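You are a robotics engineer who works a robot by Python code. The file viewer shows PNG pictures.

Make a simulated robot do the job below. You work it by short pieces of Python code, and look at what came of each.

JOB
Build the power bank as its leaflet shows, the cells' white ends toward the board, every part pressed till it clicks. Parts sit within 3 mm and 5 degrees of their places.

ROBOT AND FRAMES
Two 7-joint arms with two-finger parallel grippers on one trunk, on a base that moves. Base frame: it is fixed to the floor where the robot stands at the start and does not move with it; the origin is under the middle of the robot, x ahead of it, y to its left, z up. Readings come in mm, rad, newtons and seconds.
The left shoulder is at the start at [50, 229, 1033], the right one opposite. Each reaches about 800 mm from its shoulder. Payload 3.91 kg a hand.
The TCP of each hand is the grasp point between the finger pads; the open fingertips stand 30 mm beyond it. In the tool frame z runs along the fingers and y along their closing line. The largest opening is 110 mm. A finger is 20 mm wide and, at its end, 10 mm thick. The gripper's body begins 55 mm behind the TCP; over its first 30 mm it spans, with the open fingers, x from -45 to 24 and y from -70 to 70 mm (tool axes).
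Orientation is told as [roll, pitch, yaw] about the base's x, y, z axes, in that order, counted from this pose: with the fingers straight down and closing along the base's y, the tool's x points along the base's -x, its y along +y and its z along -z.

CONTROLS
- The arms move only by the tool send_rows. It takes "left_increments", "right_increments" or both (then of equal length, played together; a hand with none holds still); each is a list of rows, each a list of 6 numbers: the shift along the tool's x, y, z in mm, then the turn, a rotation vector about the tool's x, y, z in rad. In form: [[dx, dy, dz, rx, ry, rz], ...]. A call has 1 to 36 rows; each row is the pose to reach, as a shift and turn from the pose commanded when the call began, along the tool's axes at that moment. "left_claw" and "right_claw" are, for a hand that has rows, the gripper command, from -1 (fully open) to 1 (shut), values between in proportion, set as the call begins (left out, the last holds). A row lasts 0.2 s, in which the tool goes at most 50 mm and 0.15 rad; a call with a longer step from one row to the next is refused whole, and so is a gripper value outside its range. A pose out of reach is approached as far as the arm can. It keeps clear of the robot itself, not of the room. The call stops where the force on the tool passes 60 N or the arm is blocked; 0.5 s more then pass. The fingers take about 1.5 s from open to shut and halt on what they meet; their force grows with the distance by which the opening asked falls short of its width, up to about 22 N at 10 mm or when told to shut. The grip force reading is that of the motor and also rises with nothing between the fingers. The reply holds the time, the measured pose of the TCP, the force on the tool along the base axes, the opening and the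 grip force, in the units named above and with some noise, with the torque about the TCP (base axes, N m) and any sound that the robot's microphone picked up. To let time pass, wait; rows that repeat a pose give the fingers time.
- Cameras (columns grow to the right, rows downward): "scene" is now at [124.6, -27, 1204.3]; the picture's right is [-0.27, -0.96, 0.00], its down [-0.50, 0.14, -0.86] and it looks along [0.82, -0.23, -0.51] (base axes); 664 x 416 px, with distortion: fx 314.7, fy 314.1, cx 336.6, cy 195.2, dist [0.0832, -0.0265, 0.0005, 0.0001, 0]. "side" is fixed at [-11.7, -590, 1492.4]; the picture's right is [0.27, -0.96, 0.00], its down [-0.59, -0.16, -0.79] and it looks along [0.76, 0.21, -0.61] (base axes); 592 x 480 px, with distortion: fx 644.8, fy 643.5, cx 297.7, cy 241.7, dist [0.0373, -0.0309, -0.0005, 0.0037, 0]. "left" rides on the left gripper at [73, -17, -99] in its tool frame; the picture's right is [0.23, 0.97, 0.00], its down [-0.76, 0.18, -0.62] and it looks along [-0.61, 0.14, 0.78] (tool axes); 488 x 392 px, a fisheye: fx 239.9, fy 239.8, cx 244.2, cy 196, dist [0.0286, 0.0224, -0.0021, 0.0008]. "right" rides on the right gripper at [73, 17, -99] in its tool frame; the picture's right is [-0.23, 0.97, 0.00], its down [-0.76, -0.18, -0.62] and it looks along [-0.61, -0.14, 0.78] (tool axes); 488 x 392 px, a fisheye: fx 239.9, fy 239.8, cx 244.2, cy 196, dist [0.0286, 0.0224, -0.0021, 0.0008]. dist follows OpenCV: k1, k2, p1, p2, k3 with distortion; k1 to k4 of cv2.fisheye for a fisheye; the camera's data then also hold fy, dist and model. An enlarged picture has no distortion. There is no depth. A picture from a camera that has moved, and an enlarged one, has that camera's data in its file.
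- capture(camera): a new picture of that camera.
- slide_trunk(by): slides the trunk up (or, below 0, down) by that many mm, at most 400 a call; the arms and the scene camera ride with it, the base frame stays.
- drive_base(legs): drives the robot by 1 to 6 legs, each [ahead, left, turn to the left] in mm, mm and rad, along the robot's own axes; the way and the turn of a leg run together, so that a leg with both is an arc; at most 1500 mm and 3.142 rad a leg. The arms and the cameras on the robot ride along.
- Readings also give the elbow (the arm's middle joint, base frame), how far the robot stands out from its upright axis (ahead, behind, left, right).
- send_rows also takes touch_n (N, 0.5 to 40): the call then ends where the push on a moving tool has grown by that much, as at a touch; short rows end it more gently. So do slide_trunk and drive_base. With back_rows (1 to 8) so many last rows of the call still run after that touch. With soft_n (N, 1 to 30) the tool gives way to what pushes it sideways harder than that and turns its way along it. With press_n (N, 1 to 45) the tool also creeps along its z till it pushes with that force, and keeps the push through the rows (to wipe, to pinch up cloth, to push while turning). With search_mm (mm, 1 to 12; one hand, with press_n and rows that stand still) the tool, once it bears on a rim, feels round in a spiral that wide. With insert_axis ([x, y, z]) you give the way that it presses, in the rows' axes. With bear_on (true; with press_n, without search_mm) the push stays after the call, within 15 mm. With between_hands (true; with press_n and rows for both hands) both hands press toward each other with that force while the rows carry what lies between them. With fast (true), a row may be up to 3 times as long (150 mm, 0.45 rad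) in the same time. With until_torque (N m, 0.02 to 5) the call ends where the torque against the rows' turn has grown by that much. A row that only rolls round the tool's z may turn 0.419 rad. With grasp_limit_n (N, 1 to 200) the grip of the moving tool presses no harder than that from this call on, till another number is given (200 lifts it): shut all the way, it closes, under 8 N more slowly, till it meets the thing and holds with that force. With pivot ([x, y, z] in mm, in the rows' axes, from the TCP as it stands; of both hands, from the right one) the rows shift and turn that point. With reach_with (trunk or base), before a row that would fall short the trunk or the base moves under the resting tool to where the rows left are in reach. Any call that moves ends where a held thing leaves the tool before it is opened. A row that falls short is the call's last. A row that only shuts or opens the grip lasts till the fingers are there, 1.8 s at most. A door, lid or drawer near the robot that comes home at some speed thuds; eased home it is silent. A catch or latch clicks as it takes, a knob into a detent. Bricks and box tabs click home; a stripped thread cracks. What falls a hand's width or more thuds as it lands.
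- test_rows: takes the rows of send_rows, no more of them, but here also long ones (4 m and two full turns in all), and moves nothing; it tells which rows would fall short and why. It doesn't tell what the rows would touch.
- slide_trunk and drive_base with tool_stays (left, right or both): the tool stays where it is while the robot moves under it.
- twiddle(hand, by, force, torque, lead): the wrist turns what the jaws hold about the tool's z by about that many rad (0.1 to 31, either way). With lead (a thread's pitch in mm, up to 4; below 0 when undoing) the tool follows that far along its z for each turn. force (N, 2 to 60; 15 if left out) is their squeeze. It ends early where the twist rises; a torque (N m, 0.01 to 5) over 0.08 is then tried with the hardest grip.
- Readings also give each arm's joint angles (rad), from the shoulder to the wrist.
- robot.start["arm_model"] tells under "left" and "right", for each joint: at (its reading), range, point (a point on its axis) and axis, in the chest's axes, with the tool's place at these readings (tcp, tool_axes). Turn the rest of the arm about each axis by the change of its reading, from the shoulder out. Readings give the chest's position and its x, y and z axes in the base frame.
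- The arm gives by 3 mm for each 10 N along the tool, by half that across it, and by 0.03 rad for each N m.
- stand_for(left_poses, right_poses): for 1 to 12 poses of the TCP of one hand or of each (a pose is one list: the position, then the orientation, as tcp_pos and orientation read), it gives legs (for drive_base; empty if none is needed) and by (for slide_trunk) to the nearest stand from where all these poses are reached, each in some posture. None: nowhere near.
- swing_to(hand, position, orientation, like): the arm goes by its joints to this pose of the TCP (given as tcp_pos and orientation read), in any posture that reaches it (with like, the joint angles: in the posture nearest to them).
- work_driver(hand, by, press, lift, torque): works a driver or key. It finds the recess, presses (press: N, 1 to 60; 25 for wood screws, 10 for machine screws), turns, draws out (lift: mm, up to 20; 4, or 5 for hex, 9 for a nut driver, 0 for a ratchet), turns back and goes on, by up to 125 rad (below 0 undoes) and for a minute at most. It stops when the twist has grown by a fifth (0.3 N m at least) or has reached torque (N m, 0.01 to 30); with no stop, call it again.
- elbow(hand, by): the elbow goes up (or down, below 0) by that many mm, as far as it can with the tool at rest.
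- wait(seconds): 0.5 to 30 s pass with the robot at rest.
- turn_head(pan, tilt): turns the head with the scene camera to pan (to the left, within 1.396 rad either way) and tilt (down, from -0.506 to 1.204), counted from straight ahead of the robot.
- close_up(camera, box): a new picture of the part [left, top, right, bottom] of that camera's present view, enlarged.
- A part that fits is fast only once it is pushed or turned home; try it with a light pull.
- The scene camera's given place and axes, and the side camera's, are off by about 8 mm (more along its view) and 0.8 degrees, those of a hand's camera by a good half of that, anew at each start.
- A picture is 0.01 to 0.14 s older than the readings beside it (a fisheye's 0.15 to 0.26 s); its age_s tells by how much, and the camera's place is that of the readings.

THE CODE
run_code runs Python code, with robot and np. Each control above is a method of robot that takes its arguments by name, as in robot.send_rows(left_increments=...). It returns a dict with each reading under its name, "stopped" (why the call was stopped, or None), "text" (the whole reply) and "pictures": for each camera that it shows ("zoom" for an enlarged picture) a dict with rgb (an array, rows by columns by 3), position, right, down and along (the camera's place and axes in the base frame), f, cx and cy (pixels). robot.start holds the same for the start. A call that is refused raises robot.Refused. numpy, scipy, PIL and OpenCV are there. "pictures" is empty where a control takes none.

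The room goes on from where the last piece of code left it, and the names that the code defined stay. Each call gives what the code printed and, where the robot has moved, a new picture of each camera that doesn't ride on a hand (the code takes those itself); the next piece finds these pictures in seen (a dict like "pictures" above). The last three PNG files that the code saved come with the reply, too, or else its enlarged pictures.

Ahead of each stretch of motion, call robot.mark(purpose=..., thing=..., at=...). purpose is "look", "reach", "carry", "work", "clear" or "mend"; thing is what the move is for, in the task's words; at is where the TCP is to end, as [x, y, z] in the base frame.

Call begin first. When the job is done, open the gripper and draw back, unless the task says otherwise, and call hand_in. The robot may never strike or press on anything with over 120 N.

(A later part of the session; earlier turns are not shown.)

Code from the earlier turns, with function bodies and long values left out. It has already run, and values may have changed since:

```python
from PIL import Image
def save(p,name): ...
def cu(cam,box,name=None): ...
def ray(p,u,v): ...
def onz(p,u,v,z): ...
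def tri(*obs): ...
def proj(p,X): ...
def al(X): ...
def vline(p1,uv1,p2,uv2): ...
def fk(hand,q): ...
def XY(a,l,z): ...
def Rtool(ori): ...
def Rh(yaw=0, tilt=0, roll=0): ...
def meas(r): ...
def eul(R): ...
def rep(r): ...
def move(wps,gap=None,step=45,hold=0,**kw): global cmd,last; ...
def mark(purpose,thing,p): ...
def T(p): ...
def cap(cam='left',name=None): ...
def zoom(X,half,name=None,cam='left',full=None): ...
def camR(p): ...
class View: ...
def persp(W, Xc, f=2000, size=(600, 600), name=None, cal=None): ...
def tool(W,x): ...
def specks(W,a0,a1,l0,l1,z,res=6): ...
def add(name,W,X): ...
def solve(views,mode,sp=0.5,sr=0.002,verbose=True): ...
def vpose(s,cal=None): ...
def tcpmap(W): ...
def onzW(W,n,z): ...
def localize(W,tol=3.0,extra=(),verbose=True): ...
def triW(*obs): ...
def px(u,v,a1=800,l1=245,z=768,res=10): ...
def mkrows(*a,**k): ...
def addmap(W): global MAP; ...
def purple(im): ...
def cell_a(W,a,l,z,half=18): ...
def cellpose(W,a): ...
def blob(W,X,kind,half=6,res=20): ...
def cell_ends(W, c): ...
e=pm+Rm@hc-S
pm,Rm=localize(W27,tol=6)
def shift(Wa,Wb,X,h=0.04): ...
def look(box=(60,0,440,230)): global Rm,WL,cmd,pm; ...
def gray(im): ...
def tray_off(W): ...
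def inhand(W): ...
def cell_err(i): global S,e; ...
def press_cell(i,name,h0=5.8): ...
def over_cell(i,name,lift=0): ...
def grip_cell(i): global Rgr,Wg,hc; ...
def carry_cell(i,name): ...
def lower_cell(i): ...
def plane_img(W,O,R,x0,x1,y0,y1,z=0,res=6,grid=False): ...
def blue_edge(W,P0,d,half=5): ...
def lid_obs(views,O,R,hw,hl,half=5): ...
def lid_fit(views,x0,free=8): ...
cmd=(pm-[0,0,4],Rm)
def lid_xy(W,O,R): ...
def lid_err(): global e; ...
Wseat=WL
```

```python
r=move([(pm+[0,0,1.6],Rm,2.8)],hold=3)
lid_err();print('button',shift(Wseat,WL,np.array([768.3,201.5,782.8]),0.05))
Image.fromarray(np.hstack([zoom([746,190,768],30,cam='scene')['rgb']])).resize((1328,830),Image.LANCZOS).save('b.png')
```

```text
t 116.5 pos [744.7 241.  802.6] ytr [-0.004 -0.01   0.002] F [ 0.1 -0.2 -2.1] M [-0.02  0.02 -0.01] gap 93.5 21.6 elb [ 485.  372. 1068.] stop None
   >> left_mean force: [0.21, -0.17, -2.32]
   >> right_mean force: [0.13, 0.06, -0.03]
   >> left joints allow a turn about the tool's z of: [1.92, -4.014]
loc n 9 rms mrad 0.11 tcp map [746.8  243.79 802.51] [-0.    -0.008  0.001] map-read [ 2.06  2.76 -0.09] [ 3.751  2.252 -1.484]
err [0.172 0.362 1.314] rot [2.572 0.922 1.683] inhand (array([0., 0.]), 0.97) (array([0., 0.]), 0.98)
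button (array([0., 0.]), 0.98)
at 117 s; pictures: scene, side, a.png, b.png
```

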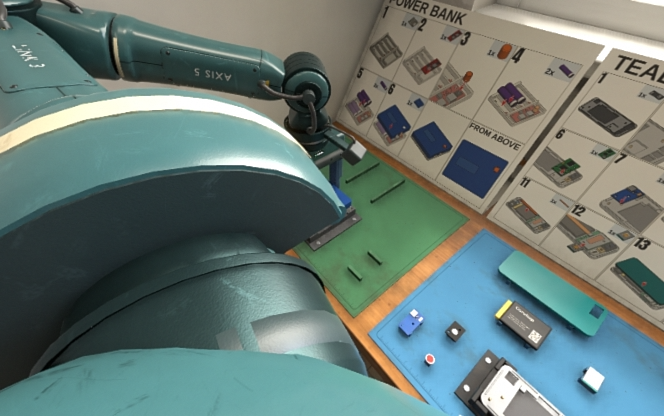

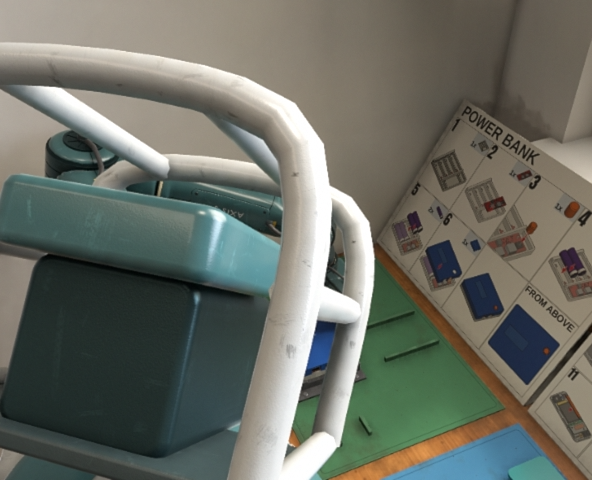

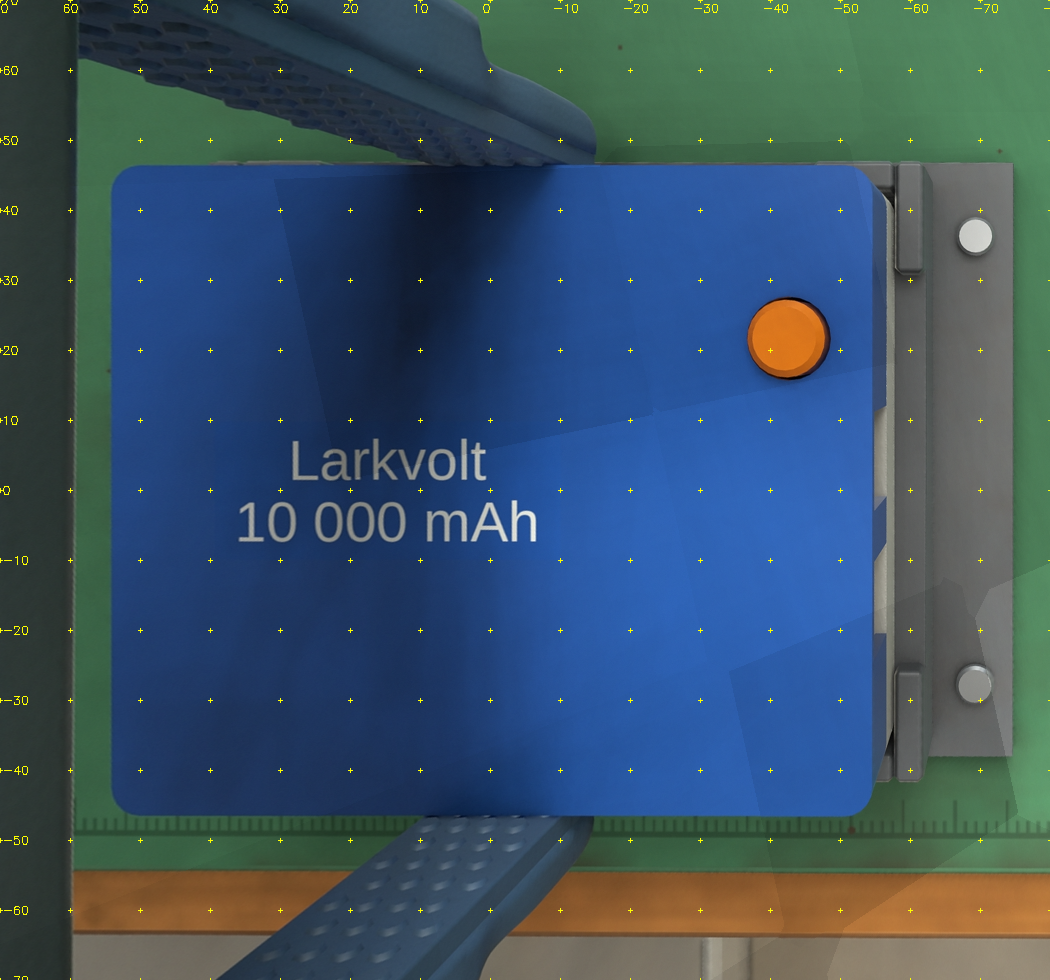

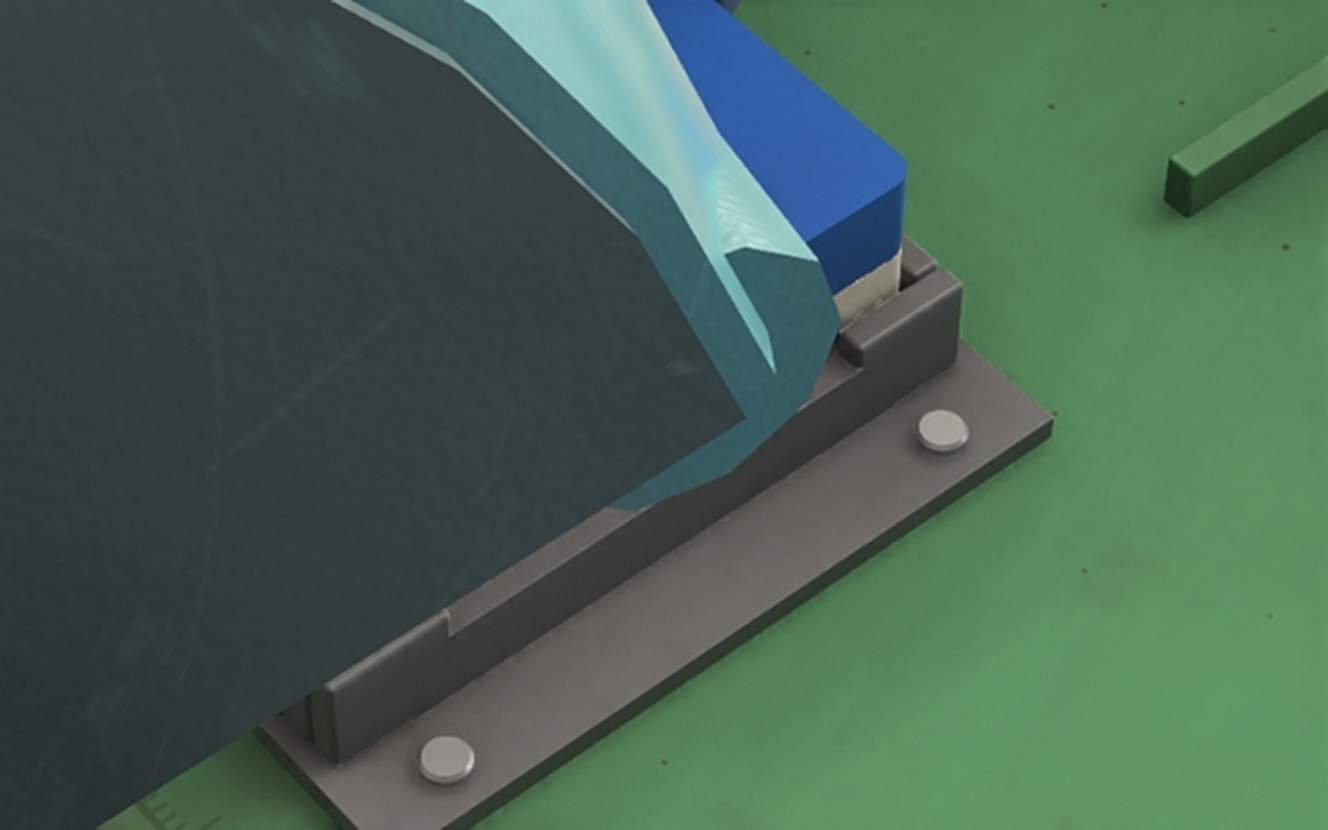

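```python
mark('work','lid',pm-[0,0,1.4])
r=move([(pm+[0,0,-2.2],Rm,1.2)])
pe=np.array([790,200,900.]);mark('clear','lid',pe)
r=move([cmd],gap=110)
p0=cmd[0]
r=move([(p0+[0,0,10],Rm,10),(p0+[2,-2,32],Rm,23),(pe+[-6,6,-10],Rm,32),(pe,Rm,14)],hold=2)
W=look((40,0,440,270))
W.ortho(685,810,165,315,780.3,7,name='a.png')
persp(W,[746.6,189.5,770],f=2200,size=(1200,500),name='b.png');
Image.fromarray(zoom([746,200,768],40,cam='scene')['rgb']).resize((1328,830),Image.LANCZOS).save('c.png')
```

```text
t 117.2 pos [746.2 241.8 801.5] ytr [-0.004 -0.011  0.004] F [0.  0.2 0. ] M [-0.02  0.05 -0.03] gap 93.5 22.4 elb [ 487.  372. 1068.] stop None
   >> left joints allow a turn about the tool's z of: [1.92, -4.014]
t 117.7 pos [746.3 241.8 801.6] ytr [-0.004 -0.011  0.004] F [ 1.3 -0.7 -0.1] M [-0.01 -0.01  0.03] gap 110.0 0.1 elb [ 486.  373. 1071.] stop None
   >> left_mean force: [-0.26, 0.46, -0.16]
   >> right_mean force: [-0.14, 0.2, 0.03]
   >> left joints allow a turn about the tool's z of: [1.92, -4.014]
t 119.4 pos [789.3 198.8 901.5] ytr [-0.004 -0.011  0.004] F [ 0.5  0.3 -0.3] M [-0.01  0.01  0.01] gap 110.0 0.0 elb [ 549.  375. 1047.] stop None
   >> left_mean force: [-0.12, -0.09, 0.47]
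   >> right_mean force: [-0.14, -0.57, -0.26]
   >> left joints allow a turn about the tool's z of: [2.094, -3.84]
loc n 28 rms mrad 0.16 tcp map [790.37 201.46 901.62] [-0.001 -0.01   0.001] map-read [1.04 2.61 0.12] [ 2.416  1.433 -3.422]
at 119 s; pictures: scene, side, a.png, b.png, c.png
```

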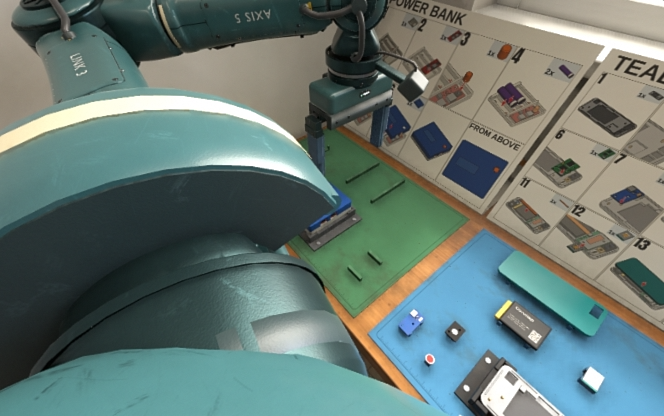

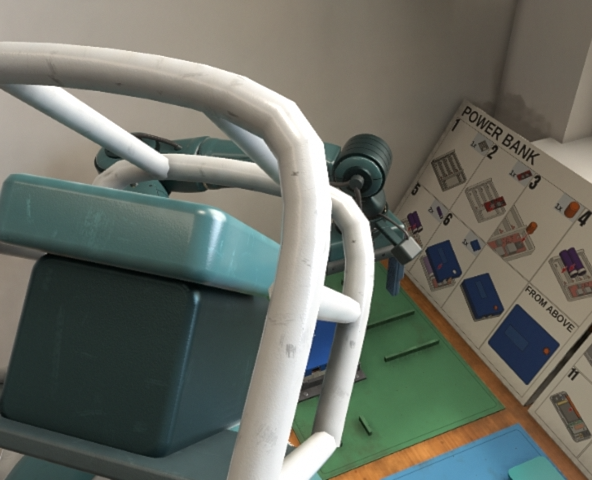

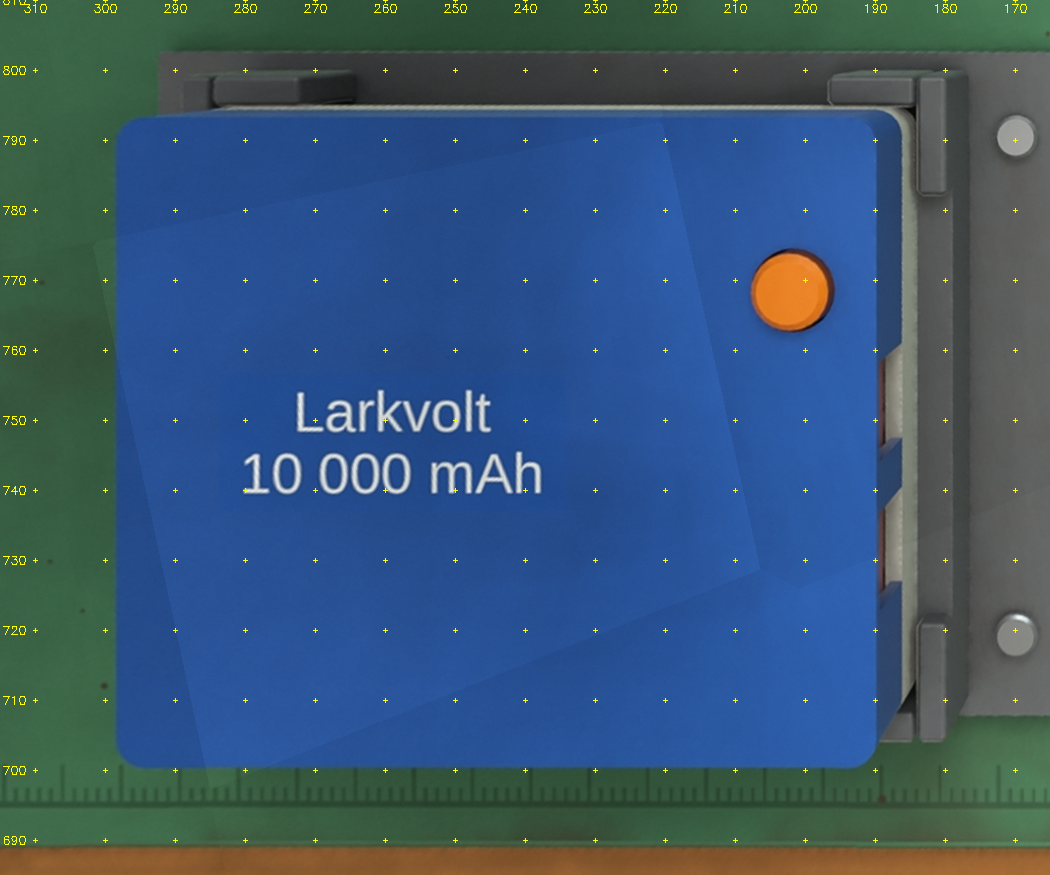

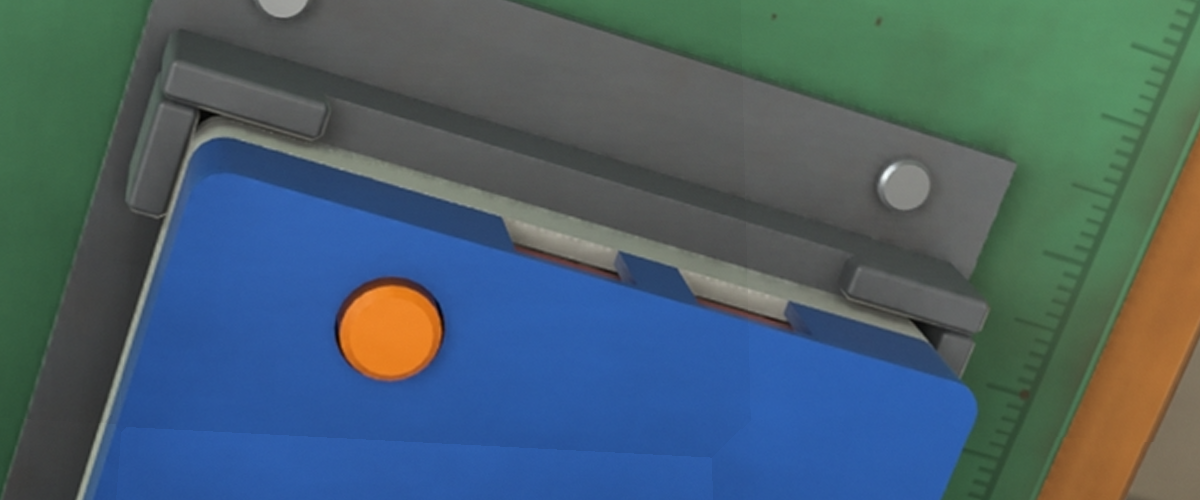

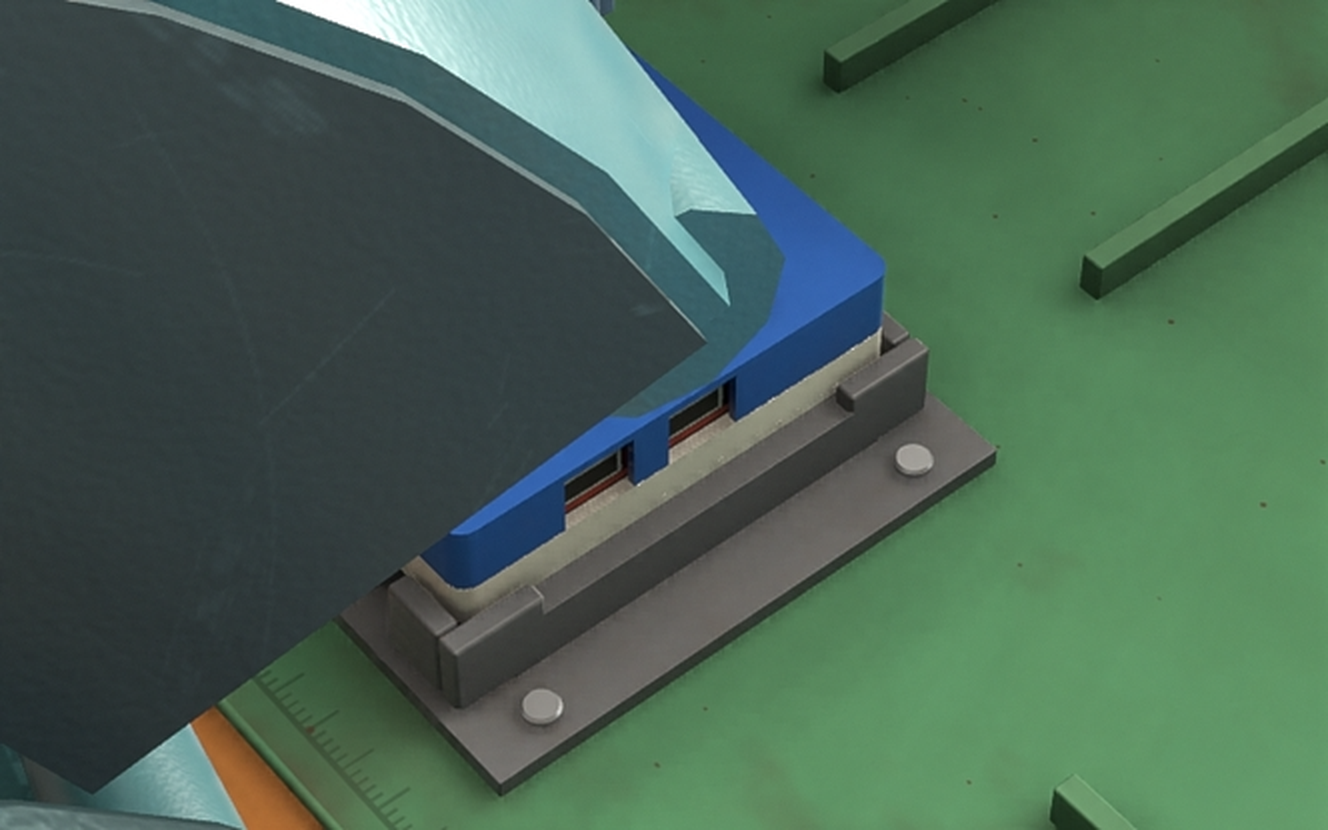

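Request:
hand_in()

```text
Handed in.
```

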